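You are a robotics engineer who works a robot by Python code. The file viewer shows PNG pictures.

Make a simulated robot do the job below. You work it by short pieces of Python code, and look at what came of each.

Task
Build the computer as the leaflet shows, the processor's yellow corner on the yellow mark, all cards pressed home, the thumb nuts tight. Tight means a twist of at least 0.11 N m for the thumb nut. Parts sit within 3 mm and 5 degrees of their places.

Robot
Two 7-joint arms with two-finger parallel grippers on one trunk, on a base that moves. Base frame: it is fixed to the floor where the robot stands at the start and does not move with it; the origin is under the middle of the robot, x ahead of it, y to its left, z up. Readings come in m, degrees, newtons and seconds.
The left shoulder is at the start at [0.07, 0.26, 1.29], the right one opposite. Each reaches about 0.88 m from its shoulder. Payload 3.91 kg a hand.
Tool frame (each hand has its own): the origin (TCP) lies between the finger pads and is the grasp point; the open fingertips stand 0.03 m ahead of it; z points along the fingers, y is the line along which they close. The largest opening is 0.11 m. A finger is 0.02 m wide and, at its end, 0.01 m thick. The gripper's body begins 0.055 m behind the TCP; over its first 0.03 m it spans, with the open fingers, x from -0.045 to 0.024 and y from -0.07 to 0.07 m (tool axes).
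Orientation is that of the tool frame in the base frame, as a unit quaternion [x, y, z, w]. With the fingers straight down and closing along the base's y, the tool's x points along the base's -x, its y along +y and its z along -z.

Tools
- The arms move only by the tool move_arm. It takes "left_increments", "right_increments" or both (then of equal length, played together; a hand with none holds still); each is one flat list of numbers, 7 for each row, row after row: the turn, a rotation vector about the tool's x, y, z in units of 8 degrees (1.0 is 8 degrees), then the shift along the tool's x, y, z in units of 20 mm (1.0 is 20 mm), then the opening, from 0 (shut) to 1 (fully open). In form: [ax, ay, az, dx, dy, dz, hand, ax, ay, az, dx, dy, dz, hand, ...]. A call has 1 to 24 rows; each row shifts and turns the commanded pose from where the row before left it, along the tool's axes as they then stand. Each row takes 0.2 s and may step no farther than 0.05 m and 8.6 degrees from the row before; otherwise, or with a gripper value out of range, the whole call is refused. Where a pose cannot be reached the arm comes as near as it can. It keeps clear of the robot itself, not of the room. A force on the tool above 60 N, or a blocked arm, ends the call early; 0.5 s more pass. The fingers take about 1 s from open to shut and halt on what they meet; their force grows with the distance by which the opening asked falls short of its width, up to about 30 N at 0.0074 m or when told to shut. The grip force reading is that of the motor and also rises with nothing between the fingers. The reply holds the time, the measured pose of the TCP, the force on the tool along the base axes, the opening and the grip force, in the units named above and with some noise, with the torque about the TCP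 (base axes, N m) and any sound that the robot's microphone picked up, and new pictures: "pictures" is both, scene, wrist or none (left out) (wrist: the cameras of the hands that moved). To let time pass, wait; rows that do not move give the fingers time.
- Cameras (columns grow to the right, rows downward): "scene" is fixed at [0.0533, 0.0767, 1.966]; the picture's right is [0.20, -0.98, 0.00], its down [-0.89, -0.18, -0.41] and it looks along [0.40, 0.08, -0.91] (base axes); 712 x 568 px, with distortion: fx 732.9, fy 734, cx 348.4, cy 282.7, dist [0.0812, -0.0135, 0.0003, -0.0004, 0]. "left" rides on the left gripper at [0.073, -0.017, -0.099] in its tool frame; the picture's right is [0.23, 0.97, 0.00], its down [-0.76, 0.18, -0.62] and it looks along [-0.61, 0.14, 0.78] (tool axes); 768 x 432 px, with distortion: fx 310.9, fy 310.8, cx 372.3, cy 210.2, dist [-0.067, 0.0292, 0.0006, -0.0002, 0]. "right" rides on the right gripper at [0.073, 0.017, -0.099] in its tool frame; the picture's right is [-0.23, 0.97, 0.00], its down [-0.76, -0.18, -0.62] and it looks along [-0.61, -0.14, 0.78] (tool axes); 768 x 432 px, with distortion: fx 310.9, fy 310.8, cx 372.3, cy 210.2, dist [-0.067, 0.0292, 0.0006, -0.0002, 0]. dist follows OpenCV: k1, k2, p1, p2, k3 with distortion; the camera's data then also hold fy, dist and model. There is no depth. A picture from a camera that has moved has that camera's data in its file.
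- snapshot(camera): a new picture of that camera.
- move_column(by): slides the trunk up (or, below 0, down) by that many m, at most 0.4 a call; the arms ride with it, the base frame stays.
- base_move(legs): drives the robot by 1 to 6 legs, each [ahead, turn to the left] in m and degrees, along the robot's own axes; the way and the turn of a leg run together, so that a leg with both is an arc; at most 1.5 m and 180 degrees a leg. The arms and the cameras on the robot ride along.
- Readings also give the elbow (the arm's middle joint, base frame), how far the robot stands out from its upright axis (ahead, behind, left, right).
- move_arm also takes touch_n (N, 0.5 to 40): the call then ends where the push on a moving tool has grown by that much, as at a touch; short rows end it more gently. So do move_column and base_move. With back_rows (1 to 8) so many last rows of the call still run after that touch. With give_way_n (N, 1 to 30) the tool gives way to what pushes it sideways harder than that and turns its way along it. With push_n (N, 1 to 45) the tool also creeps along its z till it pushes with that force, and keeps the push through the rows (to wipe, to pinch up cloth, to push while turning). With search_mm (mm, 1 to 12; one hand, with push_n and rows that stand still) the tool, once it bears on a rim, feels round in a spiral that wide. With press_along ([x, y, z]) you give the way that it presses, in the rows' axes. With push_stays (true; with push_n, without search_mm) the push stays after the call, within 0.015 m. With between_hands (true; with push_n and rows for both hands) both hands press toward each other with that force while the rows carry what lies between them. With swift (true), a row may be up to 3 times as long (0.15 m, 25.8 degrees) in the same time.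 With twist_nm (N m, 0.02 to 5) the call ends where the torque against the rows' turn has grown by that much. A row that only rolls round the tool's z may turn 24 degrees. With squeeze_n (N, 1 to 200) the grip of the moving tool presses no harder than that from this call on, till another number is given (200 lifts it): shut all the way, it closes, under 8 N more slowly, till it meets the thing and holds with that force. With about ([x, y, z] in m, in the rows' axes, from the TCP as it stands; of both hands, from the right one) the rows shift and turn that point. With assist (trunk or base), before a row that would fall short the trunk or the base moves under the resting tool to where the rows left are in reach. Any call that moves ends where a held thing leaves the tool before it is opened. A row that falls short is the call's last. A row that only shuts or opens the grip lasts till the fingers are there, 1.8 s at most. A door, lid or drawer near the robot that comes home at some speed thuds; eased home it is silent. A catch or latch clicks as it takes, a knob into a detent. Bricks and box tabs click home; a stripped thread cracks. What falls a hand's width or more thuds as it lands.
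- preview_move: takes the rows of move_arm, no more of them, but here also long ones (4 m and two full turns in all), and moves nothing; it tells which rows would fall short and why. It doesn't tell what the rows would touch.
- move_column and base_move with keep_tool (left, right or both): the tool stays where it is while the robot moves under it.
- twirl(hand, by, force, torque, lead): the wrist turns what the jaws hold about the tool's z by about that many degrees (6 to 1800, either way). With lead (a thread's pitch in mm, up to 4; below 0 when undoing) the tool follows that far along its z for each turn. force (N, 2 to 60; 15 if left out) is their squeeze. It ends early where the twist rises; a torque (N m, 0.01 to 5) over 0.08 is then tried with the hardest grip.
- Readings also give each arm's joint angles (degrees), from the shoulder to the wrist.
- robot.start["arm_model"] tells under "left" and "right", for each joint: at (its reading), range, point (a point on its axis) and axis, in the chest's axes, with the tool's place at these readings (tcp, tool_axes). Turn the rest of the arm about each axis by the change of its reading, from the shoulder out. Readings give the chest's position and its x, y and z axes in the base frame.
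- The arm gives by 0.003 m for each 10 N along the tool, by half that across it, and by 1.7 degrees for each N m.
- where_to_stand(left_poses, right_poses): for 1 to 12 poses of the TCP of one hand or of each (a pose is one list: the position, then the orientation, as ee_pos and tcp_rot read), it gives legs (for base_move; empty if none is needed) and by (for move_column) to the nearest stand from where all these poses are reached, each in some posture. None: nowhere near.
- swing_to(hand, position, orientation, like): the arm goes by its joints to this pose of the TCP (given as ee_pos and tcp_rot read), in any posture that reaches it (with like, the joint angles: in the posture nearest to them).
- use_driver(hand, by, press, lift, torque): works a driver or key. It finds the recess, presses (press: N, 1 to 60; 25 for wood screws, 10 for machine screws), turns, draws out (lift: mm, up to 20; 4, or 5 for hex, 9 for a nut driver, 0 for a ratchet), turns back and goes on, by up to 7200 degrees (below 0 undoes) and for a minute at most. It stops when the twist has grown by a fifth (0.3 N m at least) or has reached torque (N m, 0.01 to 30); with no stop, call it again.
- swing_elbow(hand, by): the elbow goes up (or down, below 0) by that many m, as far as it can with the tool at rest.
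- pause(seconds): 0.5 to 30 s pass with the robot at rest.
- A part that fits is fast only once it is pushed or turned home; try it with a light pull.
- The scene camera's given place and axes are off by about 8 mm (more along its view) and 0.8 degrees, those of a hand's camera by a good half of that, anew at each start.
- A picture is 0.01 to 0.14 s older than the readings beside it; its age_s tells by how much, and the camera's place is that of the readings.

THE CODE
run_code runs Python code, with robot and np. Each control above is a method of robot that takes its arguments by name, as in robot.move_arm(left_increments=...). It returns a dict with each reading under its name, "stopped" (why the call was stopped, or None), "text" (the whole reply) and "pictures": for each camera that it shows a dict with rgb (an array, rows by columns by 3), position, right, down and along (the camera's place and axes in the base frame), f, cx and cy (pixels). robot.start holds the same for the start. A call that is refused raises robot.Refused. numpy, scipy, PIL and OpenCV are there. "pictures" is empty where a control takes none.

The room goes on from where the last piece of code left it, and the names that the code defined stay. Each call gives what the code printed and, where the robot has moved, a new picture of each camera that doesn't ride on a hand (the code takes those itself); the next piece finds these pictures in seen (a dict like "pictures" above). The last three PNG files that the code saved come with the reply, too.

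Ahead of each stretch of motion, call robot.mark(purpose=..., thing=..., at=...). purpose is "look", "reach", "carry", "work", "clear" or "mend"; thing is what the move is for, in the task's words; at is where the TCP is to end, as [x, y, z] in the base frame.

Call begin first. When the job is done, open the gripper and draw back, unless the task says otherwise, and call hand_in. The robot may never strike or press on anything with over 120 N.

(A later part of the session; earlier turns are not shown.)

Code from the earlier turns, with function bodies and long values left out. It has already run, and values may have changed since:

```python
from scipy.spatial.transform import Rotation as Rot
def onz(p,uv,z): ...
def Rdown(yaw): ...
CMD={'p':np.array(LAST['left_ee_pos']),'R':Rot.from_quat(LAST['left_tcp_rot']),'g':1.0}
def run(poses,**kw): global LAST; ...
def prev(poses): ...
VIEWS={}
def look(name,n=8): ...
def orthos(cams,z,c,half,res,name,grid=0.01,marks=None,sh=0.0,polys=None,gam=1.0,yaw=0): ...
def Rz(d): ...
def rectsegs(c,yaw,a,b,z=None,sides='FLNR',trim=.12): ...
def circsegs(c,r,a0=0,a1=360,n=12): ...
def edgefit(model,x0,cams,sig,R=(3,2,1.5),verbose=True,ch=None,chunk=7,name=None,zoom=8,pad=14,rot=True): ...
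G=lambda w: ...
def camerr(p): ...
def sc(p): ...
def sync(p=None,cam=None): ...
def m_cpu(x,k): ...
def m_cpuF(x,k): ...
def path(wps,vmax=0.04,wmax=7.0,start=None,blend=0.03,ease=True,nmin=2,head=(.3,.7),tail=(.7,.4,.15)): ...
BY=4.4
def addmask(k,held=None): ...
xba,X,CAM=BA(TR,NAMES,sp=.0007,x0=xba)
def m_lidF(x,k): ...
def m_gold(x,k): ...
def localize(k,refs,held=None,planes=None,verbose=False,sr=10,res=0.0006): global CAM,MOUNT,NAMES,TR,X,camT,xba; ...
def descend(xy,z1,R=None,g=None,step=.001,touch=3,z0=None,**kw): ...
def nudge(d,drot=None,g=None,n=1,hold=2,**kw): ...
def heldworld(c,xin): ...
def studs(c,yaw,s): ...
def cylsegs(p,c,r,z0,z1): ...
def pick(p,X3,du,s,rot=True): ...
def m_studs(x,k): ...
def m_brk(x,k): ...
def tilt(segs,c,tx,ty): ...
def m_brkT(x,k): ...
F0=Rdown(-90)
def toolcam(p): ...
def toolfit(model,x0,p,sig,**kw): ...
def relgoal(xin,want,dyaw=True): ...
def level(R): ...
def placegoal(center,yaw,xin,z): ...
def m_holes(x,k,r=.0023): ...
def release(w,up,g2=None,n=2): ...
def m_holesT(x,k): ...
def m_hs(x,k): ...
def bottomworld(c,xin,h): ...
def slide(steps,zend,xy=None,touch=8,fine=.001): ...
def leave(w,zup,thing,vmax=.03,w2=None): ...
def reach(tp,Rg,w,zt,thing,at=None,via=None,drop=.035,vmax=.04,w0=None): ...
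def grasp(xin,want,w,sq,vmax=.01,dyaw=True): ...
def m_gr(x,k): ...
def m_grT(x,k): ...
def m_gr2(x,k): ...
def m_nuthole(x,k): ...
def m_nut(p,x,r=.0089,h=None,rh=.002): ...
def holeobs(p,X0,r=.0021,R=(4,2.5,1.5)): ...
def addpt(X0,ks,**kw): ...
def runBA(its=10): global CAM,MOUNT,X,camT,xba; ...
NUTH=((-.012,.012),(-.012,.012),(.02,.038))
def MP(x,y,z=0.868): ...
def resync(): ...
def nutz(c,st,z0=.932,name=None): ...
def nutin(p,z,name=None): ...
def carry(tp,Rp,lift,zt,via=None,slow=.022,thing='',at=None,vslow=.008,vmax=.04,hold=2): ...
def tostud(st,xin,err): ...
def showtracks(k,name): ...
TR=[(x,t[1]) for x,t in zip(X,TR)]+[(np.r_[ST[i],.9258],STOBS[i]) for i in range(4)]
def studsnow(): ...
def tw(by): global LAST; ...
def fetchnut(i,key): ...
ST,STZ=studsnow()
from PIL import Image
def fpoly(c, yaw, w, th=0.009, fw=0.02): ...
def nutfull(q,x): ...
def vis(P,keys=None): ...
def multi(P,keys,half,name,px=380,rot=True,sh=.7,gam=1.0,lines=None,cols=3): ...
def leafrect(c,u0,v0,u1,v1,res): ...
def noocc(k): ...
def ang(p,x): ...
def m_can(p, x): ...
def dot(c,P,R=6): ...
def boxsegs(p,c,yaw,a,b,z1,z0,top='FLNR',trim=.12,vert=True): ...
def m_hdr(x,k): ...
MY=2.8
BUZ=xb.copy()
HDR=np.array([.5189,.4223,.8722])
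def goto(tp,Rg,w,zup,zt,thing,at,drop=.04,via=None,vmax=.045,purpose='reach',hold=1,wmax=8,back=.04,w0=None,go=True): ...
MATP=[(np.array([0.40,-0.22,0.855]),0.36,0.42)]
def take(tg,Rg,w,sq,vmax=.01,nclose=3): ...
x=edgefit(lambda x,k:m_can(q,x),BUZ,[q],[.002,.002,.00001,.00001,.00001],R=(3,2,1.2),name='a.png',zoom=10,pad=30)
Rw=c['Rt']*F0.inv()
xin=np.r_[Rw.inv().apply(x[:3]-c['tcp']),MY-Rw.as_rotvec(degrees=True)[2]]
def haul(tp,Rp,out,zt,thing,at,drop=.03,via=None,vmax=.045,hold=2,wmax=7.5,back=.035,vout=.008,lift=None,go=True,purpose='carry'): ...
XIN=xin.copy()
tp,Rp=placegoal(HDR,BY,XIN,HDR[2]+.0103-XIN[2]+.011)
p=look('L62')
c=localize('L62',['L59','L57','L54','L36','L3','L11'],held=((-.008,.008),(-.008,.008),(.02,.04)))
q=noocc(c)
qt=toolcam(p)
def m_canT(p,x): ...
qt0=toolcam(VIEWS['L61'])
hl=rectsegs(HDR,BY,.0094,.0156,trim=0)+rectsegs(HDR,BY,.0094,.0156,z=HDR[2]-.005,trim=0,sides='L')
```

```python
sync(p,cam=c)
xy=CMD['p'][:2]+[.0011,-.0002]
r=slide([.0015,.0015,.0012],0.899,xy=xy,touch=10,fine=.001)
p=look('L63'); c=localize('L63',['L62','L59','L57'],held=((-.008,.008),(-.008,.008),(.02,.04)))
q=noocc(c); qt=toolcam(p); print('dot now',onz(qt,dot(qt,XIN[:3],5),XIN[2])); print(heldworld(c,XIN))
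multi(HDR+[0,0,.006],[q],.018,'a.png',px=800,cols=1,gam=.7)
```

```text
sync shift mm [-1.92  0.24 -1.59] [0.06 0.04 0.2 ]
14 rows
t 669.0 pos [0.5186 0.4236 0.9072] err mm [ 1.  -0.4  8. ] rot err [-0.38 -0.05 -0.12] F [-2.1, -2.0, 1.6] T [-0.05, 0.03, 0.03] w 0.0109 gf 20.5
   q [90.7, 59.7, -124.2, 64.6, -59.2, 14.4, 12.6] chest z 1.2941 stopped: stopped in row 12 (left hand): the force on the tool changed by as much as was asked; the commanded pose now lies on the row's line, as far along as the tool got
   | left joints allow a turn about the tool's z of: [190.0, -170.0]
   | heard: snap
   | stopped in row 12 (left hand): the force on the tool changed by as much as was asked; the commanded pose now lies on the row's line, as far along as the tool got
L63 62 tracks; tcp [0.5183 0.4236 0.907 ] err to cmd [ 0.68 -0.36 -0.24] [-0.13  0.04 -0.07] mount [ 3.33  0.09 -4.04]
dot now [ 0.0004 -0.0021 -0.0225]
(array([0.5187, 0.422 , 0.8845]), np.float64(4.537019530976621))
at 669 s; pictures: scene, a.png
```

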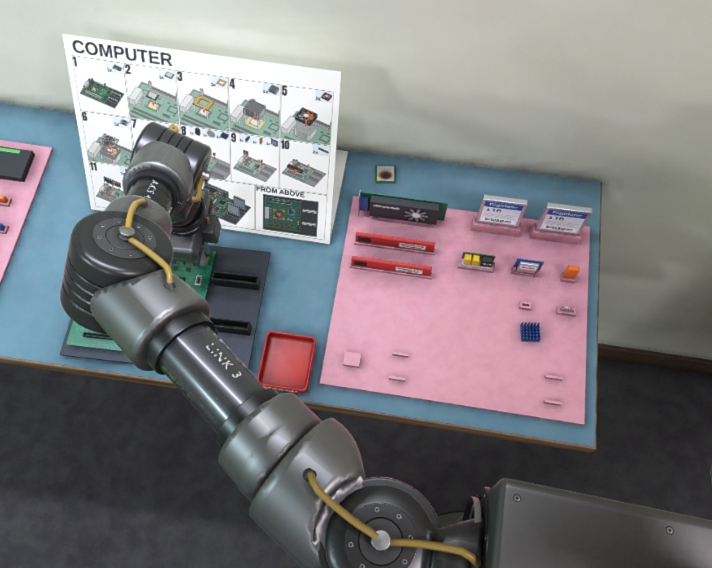

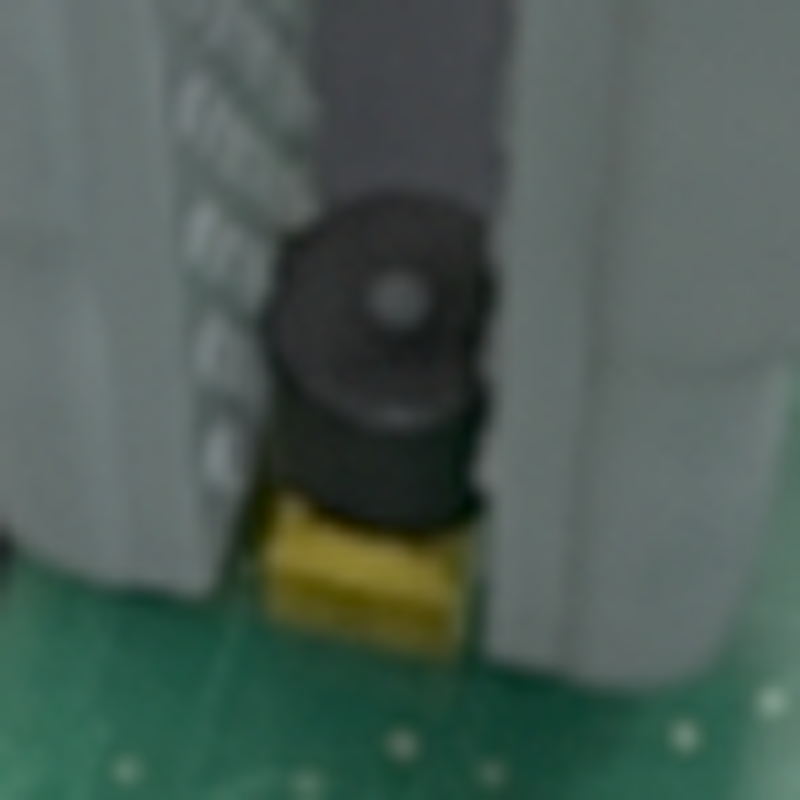

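```python
def zlocal(xy,r=.03,zr=(.862,.871),minv=3):
    n=np.array([len(t[1]) for t in TR]); d=np.linalg.norm(X[:,:2]-np.array(xy[:2]),axis=1)
    s=(d<r)&(X[:,2]>zr[0])&(X[:,2]<zr[1])&(n>=minv); return np.median(X[s,2]).round(5),s.sum(),X[s,2].std().round(5)
for nm,xy in (('hdr',HDR),('frame',(.461,.457)),('coin',(.414,.461)),('vrm',(.39,.42)),('ram',(.37,.5)),('pcie',(.5,.52)),('wlan',(.484,.572))): print(nm,zlocal(xy))
for nm,xy in (('buz',BUZ),('sink',(.5,-.12)),('vrm',(.6,-.02)),('ram',(.56,.1))): print(nm,zlocal(xy,.06,(.85,.859),2))
print(len(X))
```

```text
hdr (np.float64(0.86755), np.int64(6), np.float64(0.00034))
frame (np.float64(0.8685), np.int64(16), np.float64(0.00082))
coin (np.float64(0.86862), np.int64(7), np.float64(0.00061))
vrm (np.float64(0.86934), np.int64(6), np.float64(0.00127))
ram (np.float64(0.86997), np.int64(25), np.float64(0.00106))
pcie (np.float64(0.86697), np.int64(21), np.float64(0.00116))
wlan (np.float64(0.86711), np.int64(83), np.float64(0.00182))
buz (np.float64(0.85273), np.int64(9), np.float64(0.0021))
sink (np.float64(0.85318), np.int64(11), np.float64(0.00251))
vrm (np.float64(0.85498), np.int64(26), np.float64(0.00238))
ram (np.float64(0.8574), np.int64(7), np.float64(0.00052))
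1857
at 669 s; pictures: none, as the robot has not moved
```

```python
def m_coin(p,x,r=.01,t=.0032,a0=10,a1=170,n=6):  # x,y,zc,yaw
    R=Rz(x[3]); d=R.inv().apply(p['position']-x[:3]); o=[]
    an=np.radians(np.linspace(a0,a1,n+1)); rr=r/np.cos((an[1]-an[0])/2)**.66
    for s in (1,-1):
        Pn=np.c_[np.full(n+1,s*t/2),rr*np.cos(an),rr*np.sin(an)]
        for a,b,am in zip(Pn[:-1],Pn[1:],(an[1:]+an[:-1])/2):
            m=(a+b)/2; facevis=s*(d[0]-s*t/2)>0; rimvis=(d-m)@np.array([0,np.cos(am),np.sin(am)])>0
            o.append((x[:3]+R.apply(a),x[:3]+R.apply(b)) if (facevis or rimvis) else (np.array([0,0,-9.])+p['position']-50*p['along'],np.array([0,0,-9.])+p['position']-50*p['along']+.001))
    return o
ks=['L32','L60','L61']
multi((0.547,-0.175,.866),ks,.02,'a.png',px=420,lines=m_coin(CAM['L60'],np.array([.547,-.175,.8648,MY])))
print(vis((.414,.461,.872)))
multi((.414,.461,.872),['L62','L57','L59','L11','L3','L25'],.022,'b.png',gam=.6)
```

```text
Traceback (most recent call last):
  File "code130", line 11, in <module>
    multi((0.547,-0.175,.866),ks,.02,'a.png',px=420,lines=m_coin(CAM['L60'],np.array([.547,-.175,.8648,MY])))
    ~~~~~^^^^^^^^^^^^^^^^^^^^^^^^^^^^^^^^^^^^^^^^^^^^^^^^^^^^^^^^^^^^^^^^^^^^^^^^^^^^^^^^^^^^^^^^^^^^^^^^^^^^
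  File "code116", line 16, in multi
    im=show(c,(u[0]-h,u[1]-h,u[0]+h,u[1]+h),s,None,rot=rot and c['cam']!='scene',grid=0,sh=sh,gam=gam,lines=ls)
  File "code27", line 27, in show
    cv2.polylines(c,[np.array([f(u) for u in l])],False,col,1,cv2.LINE_AA)
    ~~~~~~~~~~~~~^^^^^^^^^^^^^^^^^^^^^^^^^^^^^^^^^^^^^^^^^^^^^^^^^^^^^^^^^
cv2.error: OpenCV(4.12.0) :-1: error: (-5:Bad argument) in function 'polylines'
> Overload resolution failed:
>  - Can't parse 'pts'. Sequence item with index 0 has a wrong type
>  - Can't parse 'pts'. Sequence item with index 0 has a wrong type
at 669 s; pictures: none, as the robot has not moved
```

```python
def coinsel(p,x,r=.01,t=.0032,a0=10,a1=170,n=6):
    R=Rz(x[3]); d=R.inv().apply(p['position']-x[:3]); o=[]
    an=np.radians(np.linspace(a0,a1,n+1)); rr=r/np.cos((an[1]-an[0])/2)**.66
    for s in (1,-1):
        Pn=np.c_[np.full(n+1,s*t/2),rr*np.cos(an),rr*np.sin(an)]
        for a,b,am in zip(Pn[:-1],Pn[1:],(an[1:]+an[:-1])/2):
            m=(a+b)/2; facevis=s*(d[0]-s*t/2)>0; rimvis=(d-m)@np.array([0,np.cos(am),np.sin(am)])>0
            if facevis or rimvis: o.append((a,b))
    return o
def placed(segs,x):
    R=Rz(x[3]) if len(x)<6 else Rz(x[3])*Rot.from_rotvec([x[4],x[5],0],degrees=True)
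    return [(x[:3]+R.apply(s[0]),x[:3]+R.apply(s[1]))+tuple(s[2:]) for s in segs]
ks=['L32','L60','L61']; x0=np.array([.547,-.175,.8635,MY]); cs=[noocc(k) for k in ks]
SG=[coinsel(c_,x0) for c_ in cs]
xc=edgefit(lambda x,k:placed(SG[k],x),x0,cs,[.002,.002,.002,.01],R=(3,2,1.2),name='a.png',zoom=7,pad=14)
print(vis((.414,.461,.872)))
multi((.414,.461,.872),['L62','L57','L59','L11','L3','L25'],.022,'b.png',gam=.6)
```

```text
fit [ 0.5491 -0.1766  0.8635  2.7999] sd [0.0001 0.0001 0.0001 0.01  ] n 23 med px 0.20
[('L16', 0.64, [-0.02, 0.68, 0.73]), ('L42', 0.67, [0.35, 0.27, 0.9]), ('L58', 0.71, [0.11, 0.51, 0.85]), ('L57', 0.73, [0.1, 0.49, 0.86]), ('L59', 0.74, [0.48, 0.34, 0.81]), ('L54', 0.75, [0.23, 0.57, 0.79]), ('L3', 1.16, [-0.21, -0.06, 0.98]), ('S', 1.67, [-0.3, -0.32, 0.9])]
at 669 s; pictures: a.png, b.png
```

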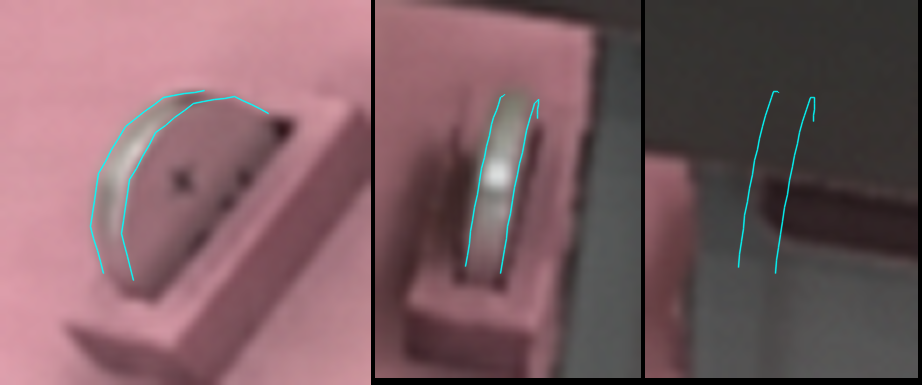

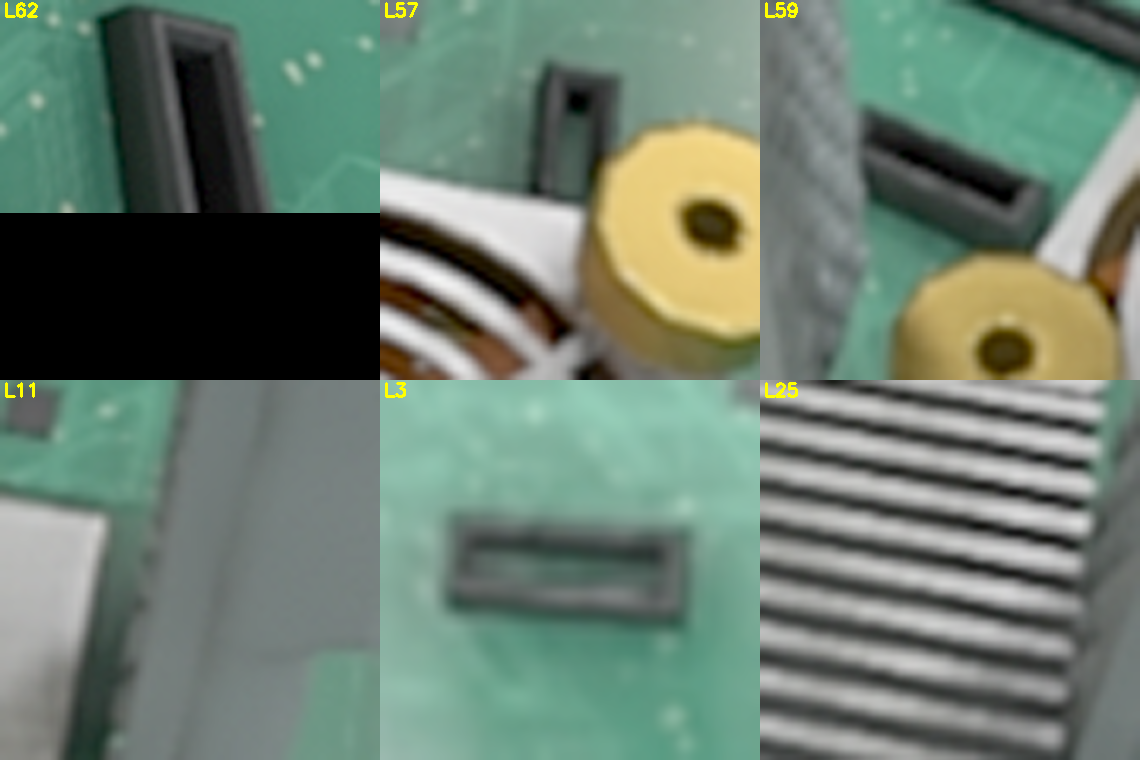

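```python
OBST=[(np.array([.4327,.5217]),BY,.061,.061,.868,.919)]+[(np.array(s_)+[0,.0007],BY,.019,.019,.918,.931) for s_ in ST]
def blocked(cam,P,obst):
    o=cam['position']
    for c_,yw,a,b,z0,z1 in obst:
        R=Rz(-yw); A=R.apply(o-np.r_[c_[:2],0]); B=R.apply(P-np.r_[c_[:2],0]); d=B-A
        lo=np.array([-a/2,-b/2,z0]); hi=np.array([a/2,b/2,z1])
        with np.errstate(divide='ignore',invalid='ignore'): t1=(lo-A)/d; t2=(hi-A)/d
        tn=np.minimum(t1,t2).max(); tf=np.maximum(t1,t2).min()
        if tn<tf and tn<.995 and tf>0: return True
    return False
def silbox(cams,x0,obst=None,piece=.006,trim=.001,alltop=False,skip='',nobottom=False):
    """x: cx,cy,ztop,yaw,a,b,zbot ; list per camera of (A,B) in unit box coords"""
    out=[]; x0=np.array(x0,float)
    for ci,p in enumerate(cams):
        d=Rz(-x0[3]).apply(p['position']-np.r_[x0[:2],0]); a,b=x0[4:6]; o=[]
        for nm,ax,s in (('F',0,1),('N',0,-1),('L',1,1),('R',1,-1)):
            if nm in skip: continue
            v=s*d[ax]>x0[4+ax]/2; L=x0[5-ax]; n=max(1,int(round((L-2*trim)/piece))); ts=np.linspace(-1+2*trim/L,1-2*trim/L,n+1)
            for zz in (([] if nobottom else [0])+([1] if alltop else []) if v else [1]):
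                for t0,t1 in zip(ts[:-1],ts[1:]):
                    A=np.array([s,t0,zz]) if ax==0 else np.array([t0,s,zz]); B=np.array([s,t1,zz]) if ax==0 else np.array([t1,s,zz])
                    ob=obst[ci] if isinstance(obst,dict) else (obst or [])
                    if not any(blocked(p,ubox(x0,U_),ob) for U_ in (A,B)): o.append((A,B))
        out.append(o)
    return out
def ubox(x,U): 
    cs_,sn=np.cos(np.radians(x[3])),np.sin(np.radians(x[3])); u,v=U[0]*x[4]/2,U[1]*x[5]/2
    return np.array([x[0]+cs_*u-sn*v,x[1]+sn*u+cs_*v,x[6]+U[2]*(x[2]-x[6])])
def isl(k): return k!='S' and int(k[1:])>=25
def fitbox(keys,x0,sig,name='a.png',R=(3,2,1.2),zoom=6,ch=None,occ=False,obst=None,**kw):
    cams=[(dict(CAM[k]) if occ else noocc(k)) if isinstance(k,str) else k for k in keys]
    if occ:
        for c_,k in zip(cams,keys):
            if isinstance(k,str) and k in VIEWS and 'mask' in VIEWS[k]: c_['occ']=VIEWS[k]['mask']
    ob={i:((OBST if (not isinstance(k,str) or isl(k)) else [])+(obst or [])) for i,k in enumerate(keys)}
    SG=silbox(cams,x0,ob,**kw); keep=[i for i in range(len(cams)) if SG[i]]; cams=[cams[i] for i in keep]; SG=[SG[i] for i in keep]
    return edgefit(lambda x,k:[(ubox(x,A),ubox(x,B)) for A,B in SG[k]],x0,cams,sig,R=R,name=name,zoom=zoom,pad=8,ch=ch)
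xq=fitbox(['L62','L63','L57','L59','L3','L16','L42','L54'],[.414,.461,.876,BY,.010,.027,.8685],[.002,.002,.002,.3,.002,.002,.001],zoom=4,ch=[0,1,0],occ=True)
print(vis((.461,.457,.872)))
xf_=fitbox(['L62','L59','L54','L3','L36','L47'],[.461,.457,.872,BY,.035,.035,.8682],[.002,.002,.002,.3,.002,.002,.001],zoom=3,ch=[0,1,0],occ=True,name='b.png')
```

```text
fit [0.4132 0.4602 0.8737 4.2701 0.0088 0.0261 0.8679] sd [0.0001 0.0001 0.0002 0.2124 0.0002 0.0002 0.0001] n 58 med px 0.16
[('L63', 0.48, [0.23, 0.28, 0.93]), ('L62', 0.5, [0.21, 0.27, 0.94]), ('L42', 0.63, [0.13, 0.3, 0.94]), ('L27', 0.69, [-0.24, 0.66, 0.71]), ('L54', 0.74, [0.03, 0.6, 0.8]), ('L47', 0.8, [-0.11, 0.67, 0.74]), ('L3', 1.2, [-0.33, -0.04, 0.94]), ('L0', 1.39, [-0.07, -0.22, 0.97]), ('L1', 1.64, [-0.0, -0.57, 0.82]), ('S', 1.69, [-0.33, -0.32, 0.89])]
fit [0.4614 0.4579 0.8752 4.4723 0.0338 0.0338 0.8676] sd [0.0001 0.0001 0.0003 0.1371 0.0001 0.0001 0.0002] n 70 med px 0.15
at 669 s; pictures: a.png, b.png
```

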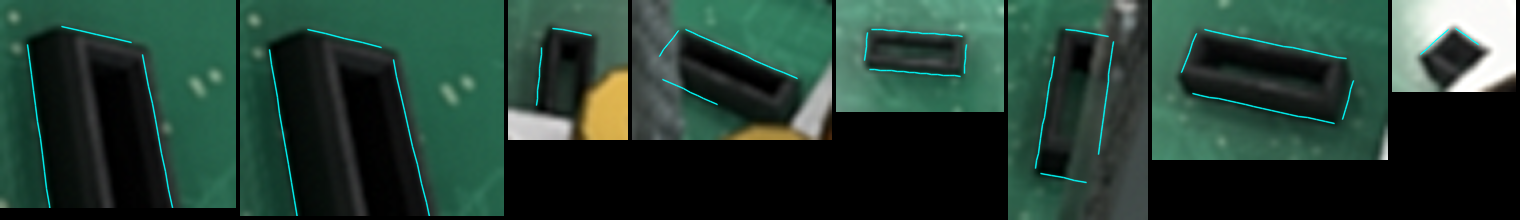

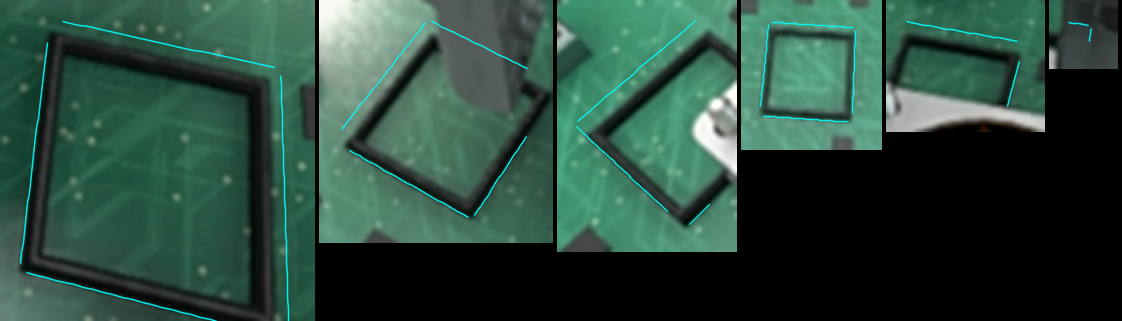

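```python
CH=xq.copy()
xf_=fitbox(['L62','L63','L59','L54','L3','L36','L42'],[.4613,.4582,.8702,BY,.034,.034,.8678],[.002,.002,.001,.3,.002,.002,.001],zoom=3,ch=[0,1,0],occ=True,name='b.png',R=(2.5,1.5,1.2))
COIN=xc.copy()
CMD['p'][2]=.907
leave(.022,.93,'buzzer')
gz=COIN[2]+.0317
r=goto(np.r_[COIN[:2],gz+.016],Rdown(-90+MY),.018,0,.965,'coin cell',[COIN[0],COIN[1],gz])
p=look('L64'); camerr(p); c=localize('L64',['L60','L61','L55','L32','S'],planes=MATP)
q=noocc(c); S1_=coinsel(q,COIN)
x=edgefit(lambda x,k:placed(S1_,x),COIN,[q],[.002,.002,.0001,.01],R=(4,2,1.2),name='a.png',zoom=10,pad=25); print(x-COIN,x[:3]-c['tcp'])
```

```text
fit [0.4613 0.4578 0.8697 4.5252 0.0343 0.0342 0.8686] sd [0.     0.0001 0.0002 0.0808 0.0001 0.0001 0.0003] n 155 med px 0.15
t 670.4 pos [0.5177 0.4235 0.9275] err mm [ 0.1 -0.5 -2.5] rot err [-0.38 -0.05 -0.12] F [0.5, -0.1, -0.6] T [0.0, 0.03, 0.01] w 0.0219 gf 0.1
   q [93.9, 60.9, -123.9, 66.3, -62.4, 13.8, 12.2] chest z 1.2942 stopped: None
   | left joints allow a turn about the tool's z of: [190.0, -170.0]
19 rows: every row is in reach
t 674.4 pos [ 0.549  -0.1764  0.9128] err mm [-0.1  0.2  1.6] rot err [-0.08  0.08  0.28] F [-0.5, 0.4, 0.2] T [0.03, -0.02, 0.02] w 0.0182 gf 0.0
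   q [87.4, -0.5, -112.5, 80.1, -67.3, 1.2, 83.6] chest z 1.298 stopped: None
   | left joints allow a turn about the tool's z of: [270.0, -90.0]
cam-derived tcp err mm [-0.72  2.09  1.07] rot [0.04 0.   0.02]
L64 27 tracks; tcp [ 0.5475 -0.1749  0.9131] err to cmd [-1.63  1.71  1.97] [0.05 0.01 0.08] mount [ 3.28  0.07 -4.09]
fit [ 0.5482 -0.1743  0.8635  2.7998] sd [0.0001 0.0005 0.0001 0.01  ] n 11 med px 0.62
[-0.0009  0.0023 -0.     -0.0002] [ 0.0008  0.0006 -0.0497]
at 674 s; pictures: scene, b.png, a.png
```

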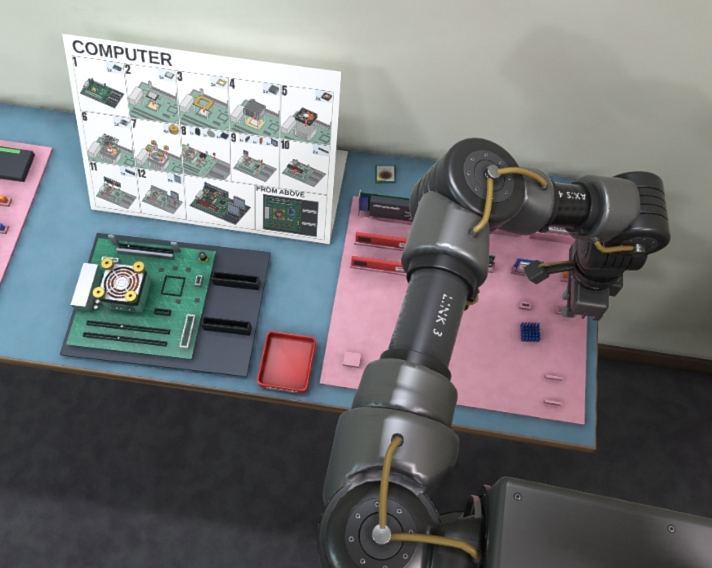

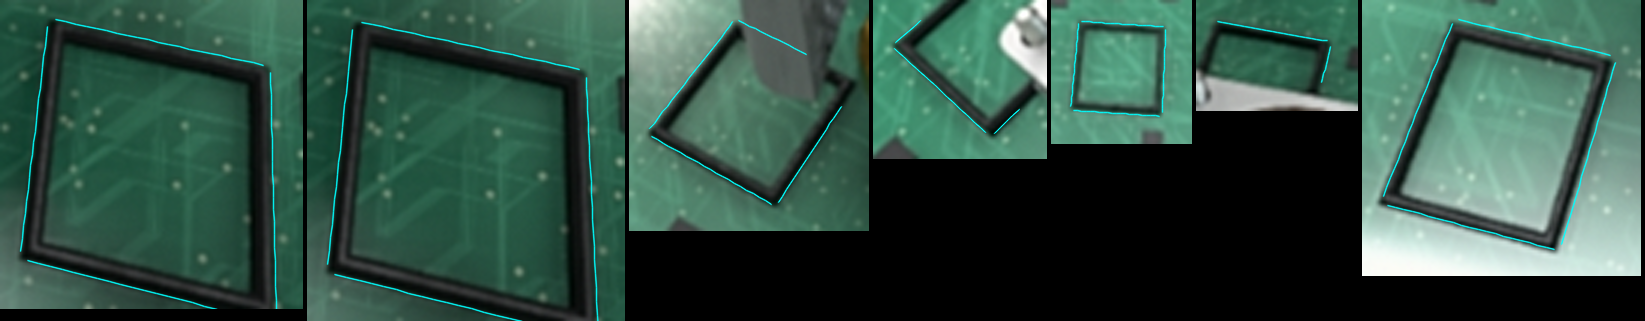

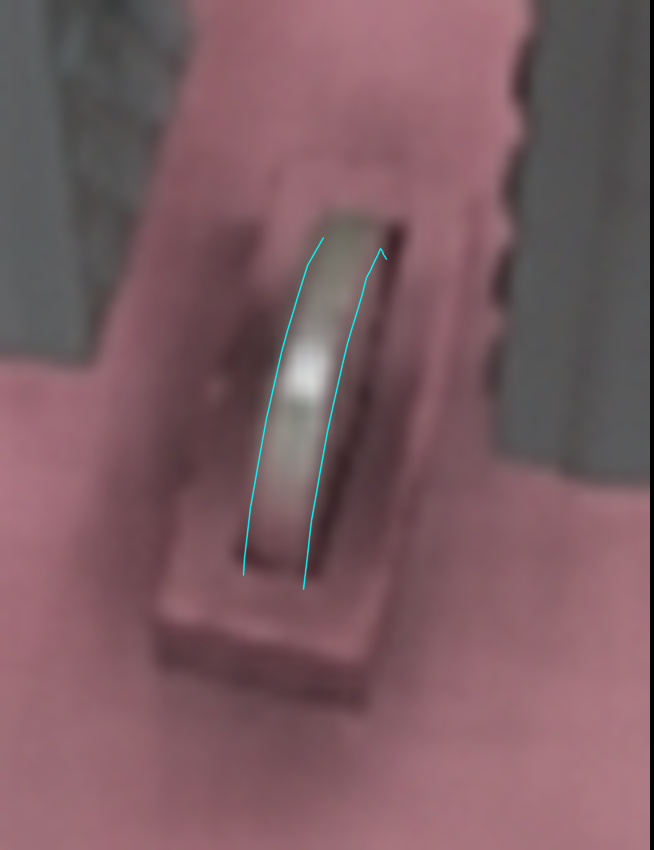

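```python
FRAME=xf_.copy()
xk=fitbox(['L64','L32','L60'],[.5486,-.1766,.860,MY,.0125,.029,.8535],[.002,.002,.002,.5,.002,.002,.002],zoom=7,alltop=True,R=(3,2,1.2))
cs=[noocc(k) for k in ('L32','L60','L64')]; SG=[coinsel(c_,COIN) for c_ in cs]
def ends(p,x,r=.01):
    # silhouette across the rim at the far end
    d=Rz(-x[3]).apply(p['position']-x[:3]); a=np.arctan2(d[2],d[1])+np.arccos(r/np.hypot(d[1],d[2]))
    return [(np.array([-.001,r*np.cos(a),r*np.sin(a)]),np.array([.001,r*np.cos(a),r*np.sin(a)]))]*2
SG[1]+=ends(cs[1],COIN); SG[2]+=ends(cs[2],COIN)
x=edgefit(lambda x,k:placed(SG[k],x),[.5486,-.1766,.8635,MY],cs,[.002,.002,.002,.01],R=(2,1.5,1.2),name='b.png',zoom=8,pad=14)
```

```text
fit [ 0.5487 -0.1756  0.8619  3.0173  0.0117  0.0263  0.8548] sd [0.0001 0.0001 0.0001 0.2547 0.0001 0.0001 0.0001] n 56 med px 0.21
fit [ 0.5488 -0.1762  0.8639  2.8   ] sd [0.0001 0.0001 0.0001 0.01  ] n 36 med px 0.33
at 674 s; pictures: a.png, b.png
```

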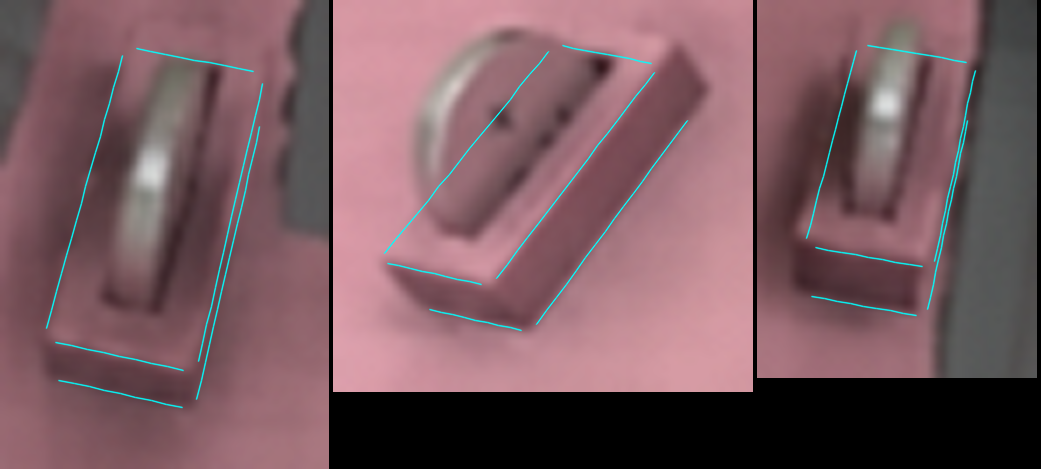

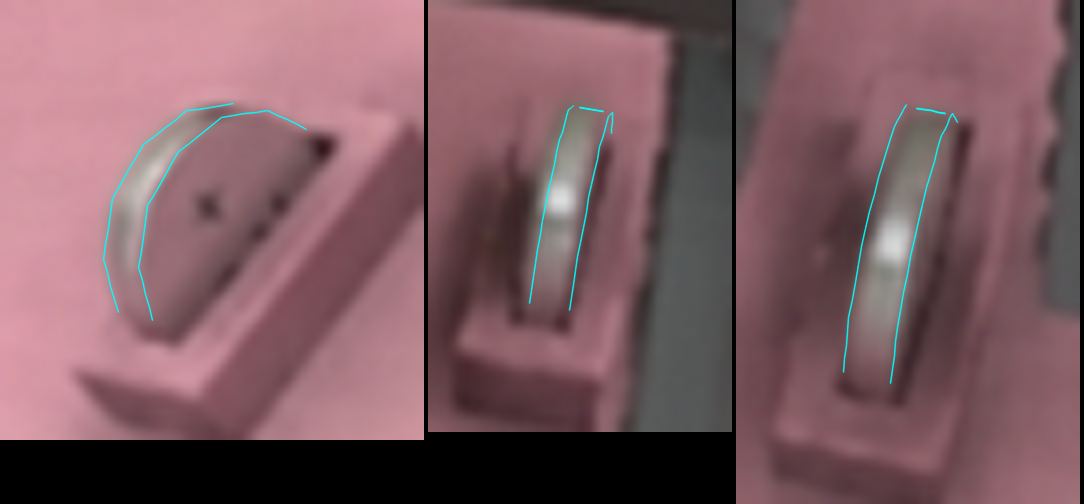

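```python
COIN=np.array([.5484,-.1762,.864,2.9])
def halfsync(c,f=.75):
    e=c['tcp']-CMD['p']; CMD['p']=CMD['p']+f*e; CMD['R']=Rot.from_rotvec(f*(c['Rt']*CMD['R'].inv()).as_rotvec())*CMD['R']; print('shift',(f*e*1000).round(2))
halfsync(c,.85)
r=take(np.r_[COIN[:2],.8955],Rdown(-90+COIN[3]),.014,25)
p=look('L65'); c=localize('L65',['L64','L60','L61'],planes=MATP,held=NUTH)
def inhand(c,x):
    Rw=c['Rt']*F0.inv(); return np.r_[Rw.inv().apply(x[:3]-c['tcp']),x[3]-Rw.as_rotvec(degrees=True)[2]]
XIN=inhand(c,COIN); print(XIN)
q=noocc(c); multi(COIN[:3],[q],.02,'a.png',px=800,cols=1,lines=placed(coinsel(q,COIN),COIN))
```

```text
shift [-1.39  1.45  1.67]
7 rows: every row is in reach
t 676.4 pos [ 0.5489 -0.1766  0.8958] err mm [ 0.5 -0.4  0.3] rot err [-0.08 -0.08 -0.31] F [-0.4, 0.1, 0.2] T [0.01, 0.04, -0.01] w 0.0022 gf 30.4
   q [85.5, -1.4, -113.5, 77.6, -66.1, 0.4, 81.8] chest z 1.298 stopped: None
   | left joints allow a turn about the tool's z of: [270.0, -100.0]
L65 46 tracks; tcp [ 0.5484 -0.177   0.8945] err to cmd [ 0.03 -0.76 -1.01] [ 0.02 -0.08 -0.45] mount [ 3.28  0.05 -4.05]
[-0.      0.0008 -0.0305  0.445 ]
at 676 s; pictures: scene, a.png
```

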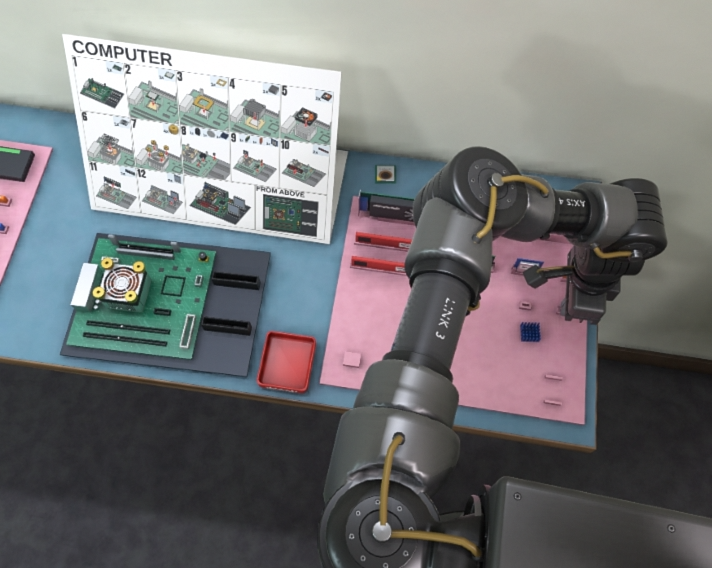

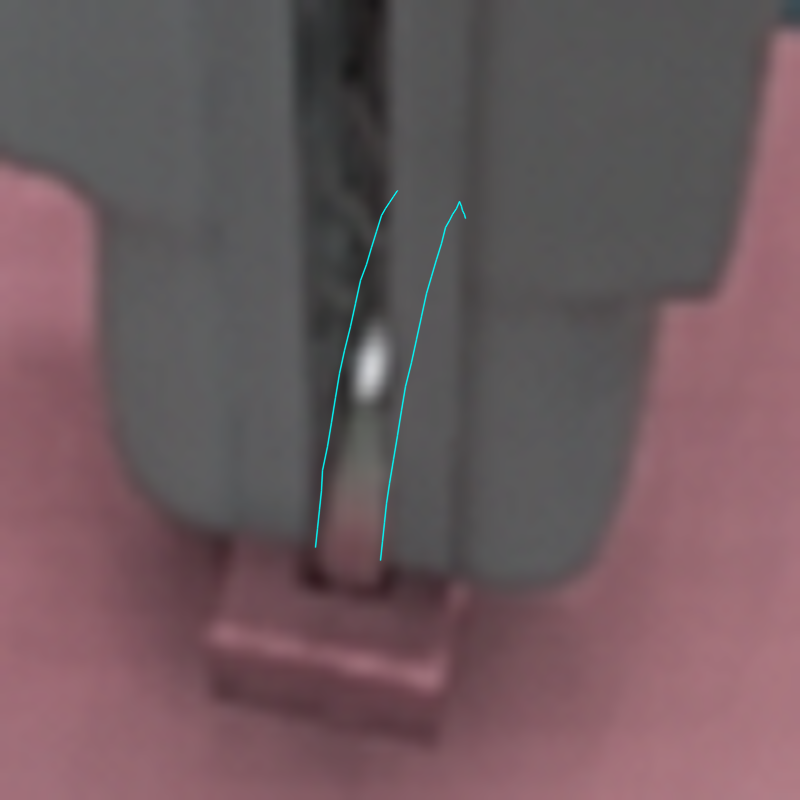

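```python
XIN[3]=0
tp,Rp=placegoal(CH,BY,XIN,CH[2]+.010-XIN[2]+.0055); print(tp)
r=haul(tp,Rp,.010,.965,'coin cell',[tp[0],tp[1],.9085])
p=look('L66'); camerr(p); Image.fromarray(p['rgb']).save('a.png')
CARDH=((-.012,.012),(-.004,.004),(.02,.043))
c=localize('L66',['L62','L63','L59','L57','L42','L16','L3'],held=CARDH); print(heldworld(c,XIN),CH)
```

```text
[0.4132 0.4594 0.9196]
24 rows: every row is in reach
t 681.3 pos [0.4158 0.4603 0.9171] err mm [ 2.6  0.9 -2.5] rot err [-0.32 -0.01 -0.27] F [0.4, -0.7, 2.0] T [-0.01, 0.0, -0.01] w 0.0022 gf 30.4
   q [95.8, 76.8, -124.9, 80.0, -61.3, 6.3, 7.6] chest z 1.2975 stopped: None
   | left joints allow a turn about the tool's z of: [180.0, -170.0]
cam-derived tcp err mm [ 1.68  1.28 -2.56] rot [-0.09  0.06 -0.41]
L66 15 tracks; tcp [0.4154 0.4607 0.9169] err to cmd [ 2.18  1.26 -2.73] [-0.1   0.06 -0.37] mount [ 3.29  0.03 -4.05]
(array([0.4153, 0.4614, 0.8864]), np.float64(4.030805524382099)) [0.4132 0.4602 0.8737 4.2701 0.0088 0.0261 0.8679]
at 681 s; pictures: scene, a.png
```

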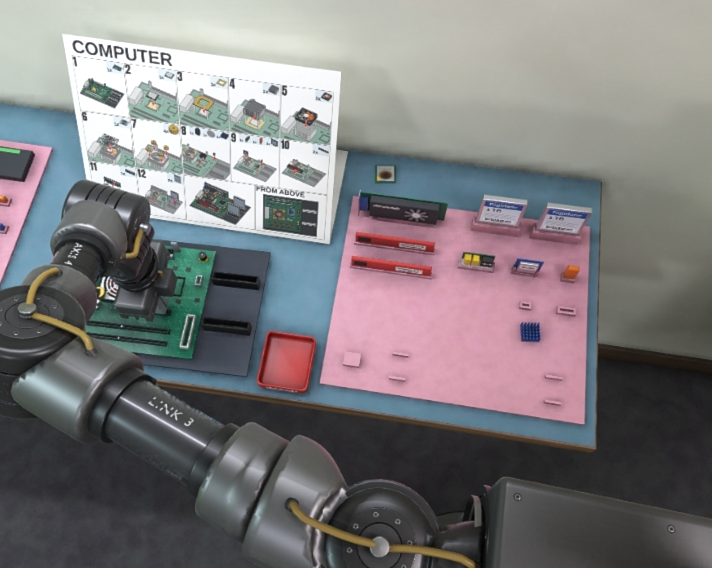

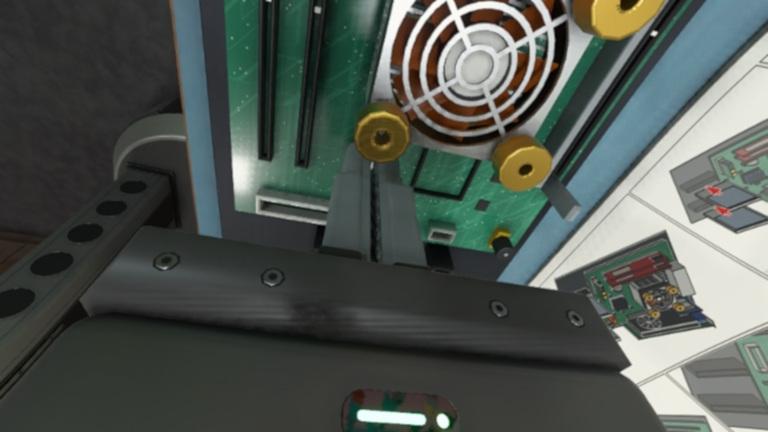

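```python
xx=fitbox([c],FRAME,[.002,.002,1e-5,.001,1e-5,1e-5,1e-5],zoom=8,ch=[0,1,0],R=(2.5,1.5,1.2)); print((xx-FRAME)[:2]*1000)
q=noocc(c)
for i in (2,3):
    x=edgefit(lambda x,k:circsegs(x[:3],.0026,n=8)+m_nut(q,x,.0087)[6:],[ST[i][0],ST[i][1]+.001,.930],[q],[.002,.002,.00001],R=(4,2,1.2),name='n%d.png'%i,zoom=6,pad=25); print(i,(x[:2]-ST[i])*1000)
```

```text
fit [0.4612 0.4585 0.8697 4.5252 0.0343 0.0342 0.8686] sd [0.0001 0.0001 0.     0.001  0.     0.     0.    ] n 16 med px 0.21
[-0.1073  0.715 ]
fit [0.4602 0.4987 0.93  ] sd [0.0001 0.0001 0.    ] n 16 med px 0.48
2 [0.5925 0.4932]
fit [0.4089 0.4952 0.93  ] sd [0.0001 0.0001 0.    ] n 14 med px 0.27
3 [-0.815   0.8015]
at 681 s; pictures: a.png, n2.png, n3.png
```

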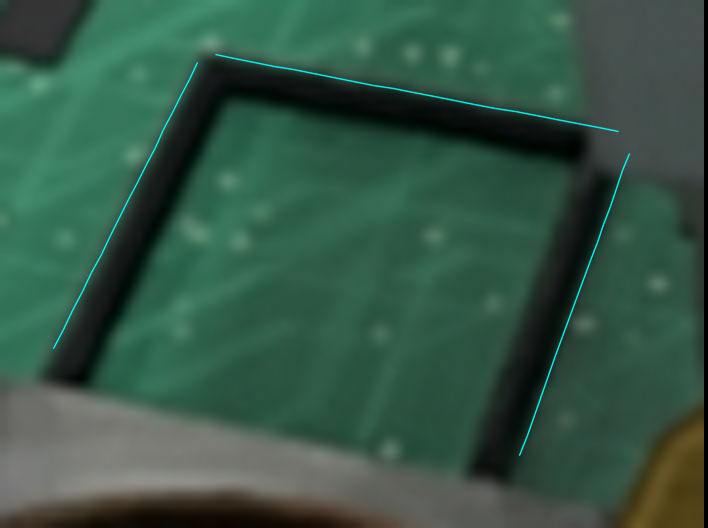

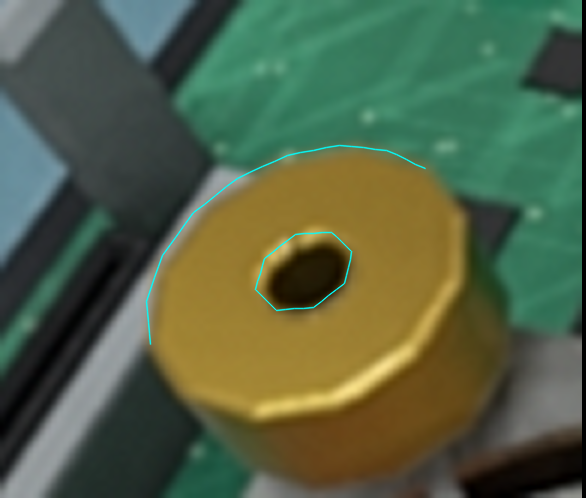

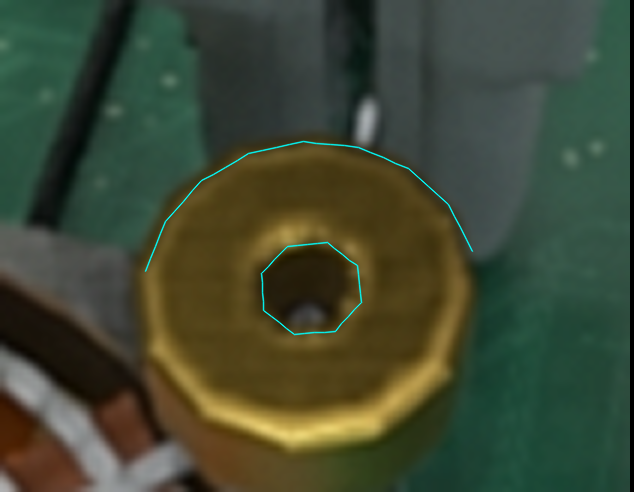

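```python
sync(p,cam=c); CMD['R']=CMD['R']
def insert(dxy,steps,zend,touch,fine=.001,R=None):
    p0=CMD['p'].copy(); R=CMD['R'] if R is None else R
    zs=list(p0[2]-np.cumsum(steps)); zs+=list(np.arange(zs[-1]-fine,zend,-fine)); print(len(zs),'rows')
    r=run([(np.r_[p0[:2]+dxy,z],R,CMD['g']) for z in zs[:24]],touch_n=touch)
    if r['stopped']: CMD['p'][2]=r['left_ee_pos'][2]
    return r
r=insert([-.0023,-.0005],[.0004,.001,.0012],.901,10,R=Rdown(-90+BY))
p=look('L67'); c=localize('L67',['L66','L62','L63','L59','L57'],held=CARDH); print(heldworld(c,XIN),CH)
```

```text
sync shift mm [ 2.18  1.26 -2.73] [-0.1   0.06 -0.37]
16 rows
t 684.5 pos [0.4139 0.4585 0.9086] err mm [ 0.8 -1.7  7.3] rot err [-0.16 -0.17  0.22] F [-2.2, 0.2, 1.6] T [0.01, 0.07, -0.01] w 0.0022 gf 30.1
   q [94.2, 76.8, -124.6, 80.2, -59.7, 6.0, 8.5] chest z 1.2972 stopped: stopped in row 14 (left hand): the force on the tool changed by as much as was asked; the commanded pose now lies on the row's line, as far along as the tool got
   | left joints allow a turn about the tool's z of: [180.0, -160.0]
   | stopped in row 14 (left hand): the force on the tool changed by as much as was asked; the commanded pose now lies on the row's line, as far along as the tool got
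L67 56 tracks; tcp [0.4132 0.4591 0.9081] err to cmd [ 0.07 -1.09 -0.51] [-0.09 -0.2   0.16] mount [ 3.28  0.02 -3.84]
(array([0.4132, 0.4598, 0.8776]), np.float64(4.559390481246003)) [0.4132 0.4602 0.8737 4.2701 0.0088 0.0261 0.8679]
at 685 s; pictures: scene
```

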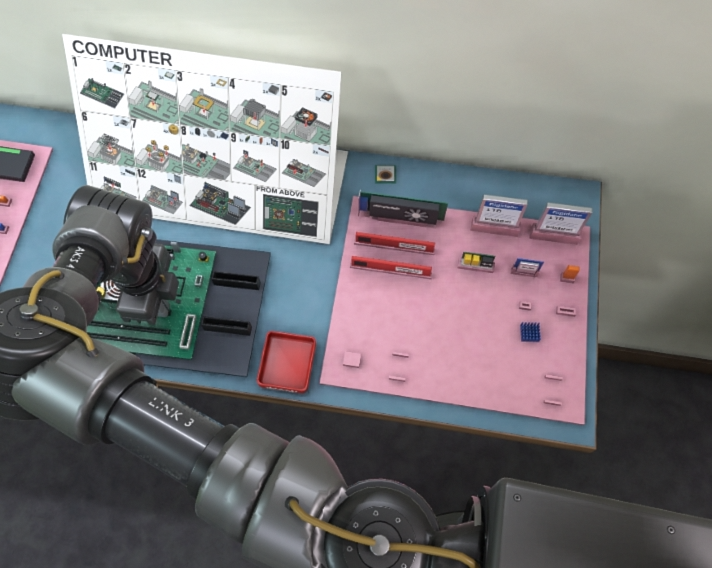

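```python
robot.mark(purpose='work',thing='coin cell',at=[.4132,.4594,.908])
r=insert([0,0],[.0015,.0015,.0012],.896,19)
p=look('L68'); c=localize('L68',['L67','L66','L62'],held=CARDH); print(heldworld(c,XIN),CH)
multi(CH[:3]+[0,0,.01],[noocc('L67'),noocc(c)],.025,'a.png',px=600,cols=2,gam=.7)
```

```text
11 rows
t 686.8 pos [0.414  0.4601 0.9081] err mm [ 0.9 -0.1 11.7] rot err [0.   0.   0.22] F [-4.3, 1.2, 6.1] T [0.12, 0.15, 0.04] w 0.0022 gf 29.6
   q [93.8, 76.5, -124.4, 79.6, -59.9, 6.2, 8.3] chest z 1.2965 stopped: stopped in row 9 (left hand): the force on the tool changed by as much as was asked; the commanded pose now lies on the row's line, as far along as the tool got
   | left joints allow a turn about the tool's z of: [180.0, -160.0]
   | heard: snap
   | stopped in row 9 (left hand): the force on the tool changed by as much as was asked; the commanded pose now lies on the row's line, as far along as the tool got
L68 51 tracks; tcp [0.4127 0.4607 0.9081] err to cmd [-0.4   0.48  0.03] [0.09 0.01 0.24] mount [ 3.27  0.04 -3.74]
(array([0.4126, 0.4615, 0.8776]), np.float64(4.63501047710266)) [0.4132 0.4602 0.8737 4.2701 0.0088 0.0261 0.8679]
at 687 s; pictures: scene, a.png
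```

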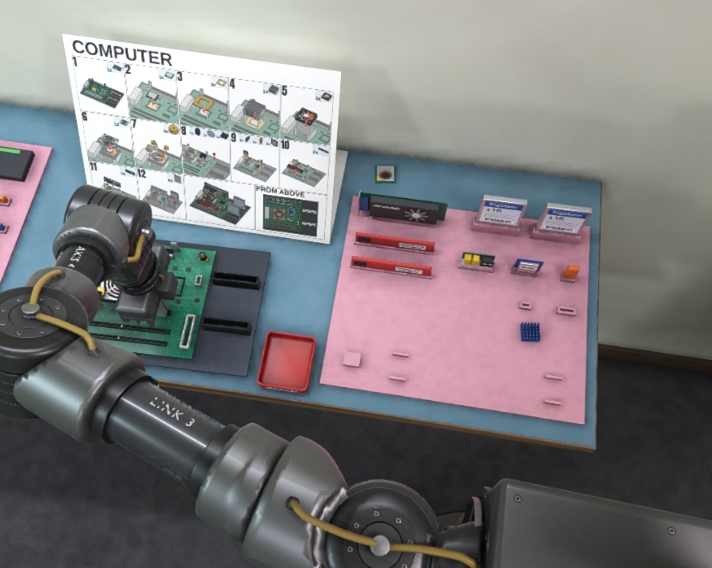

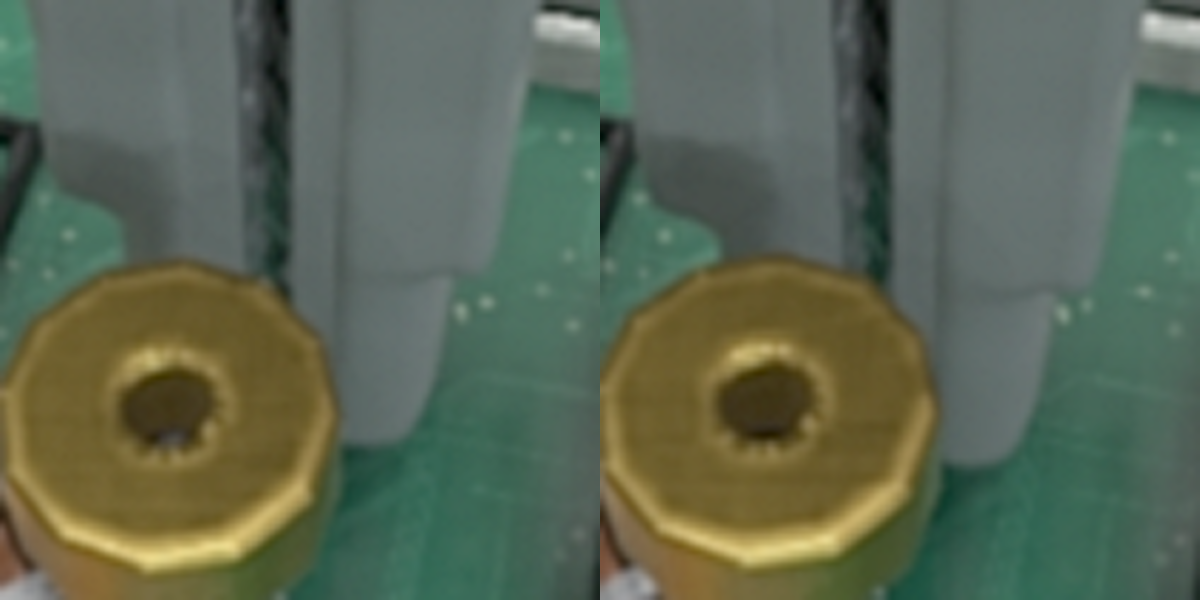

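```python
print(vis((.5,-.122,.862)))
cs=[noocc(k) for k in ('L60','L64','L32','S')]
orthos(cs,0.868,(.502,-.124),.028,.00012,'a.png',grid=.005,sh=.6,gam=.6)
```

```text
[('L64', 0.51, [0.17, 0.14, 0.97]), ('L61', 0.52, [0.16, 0.54, 0.83]), ('L60', 0.56, [0.16, 0.47, 0.87]), ('L32', 0.6, [-0.57, 0.15, 0.81]), ('S', 1.66, [-0.37, 0.15, 0.91])]
at 687 s; pictures: a.png
```

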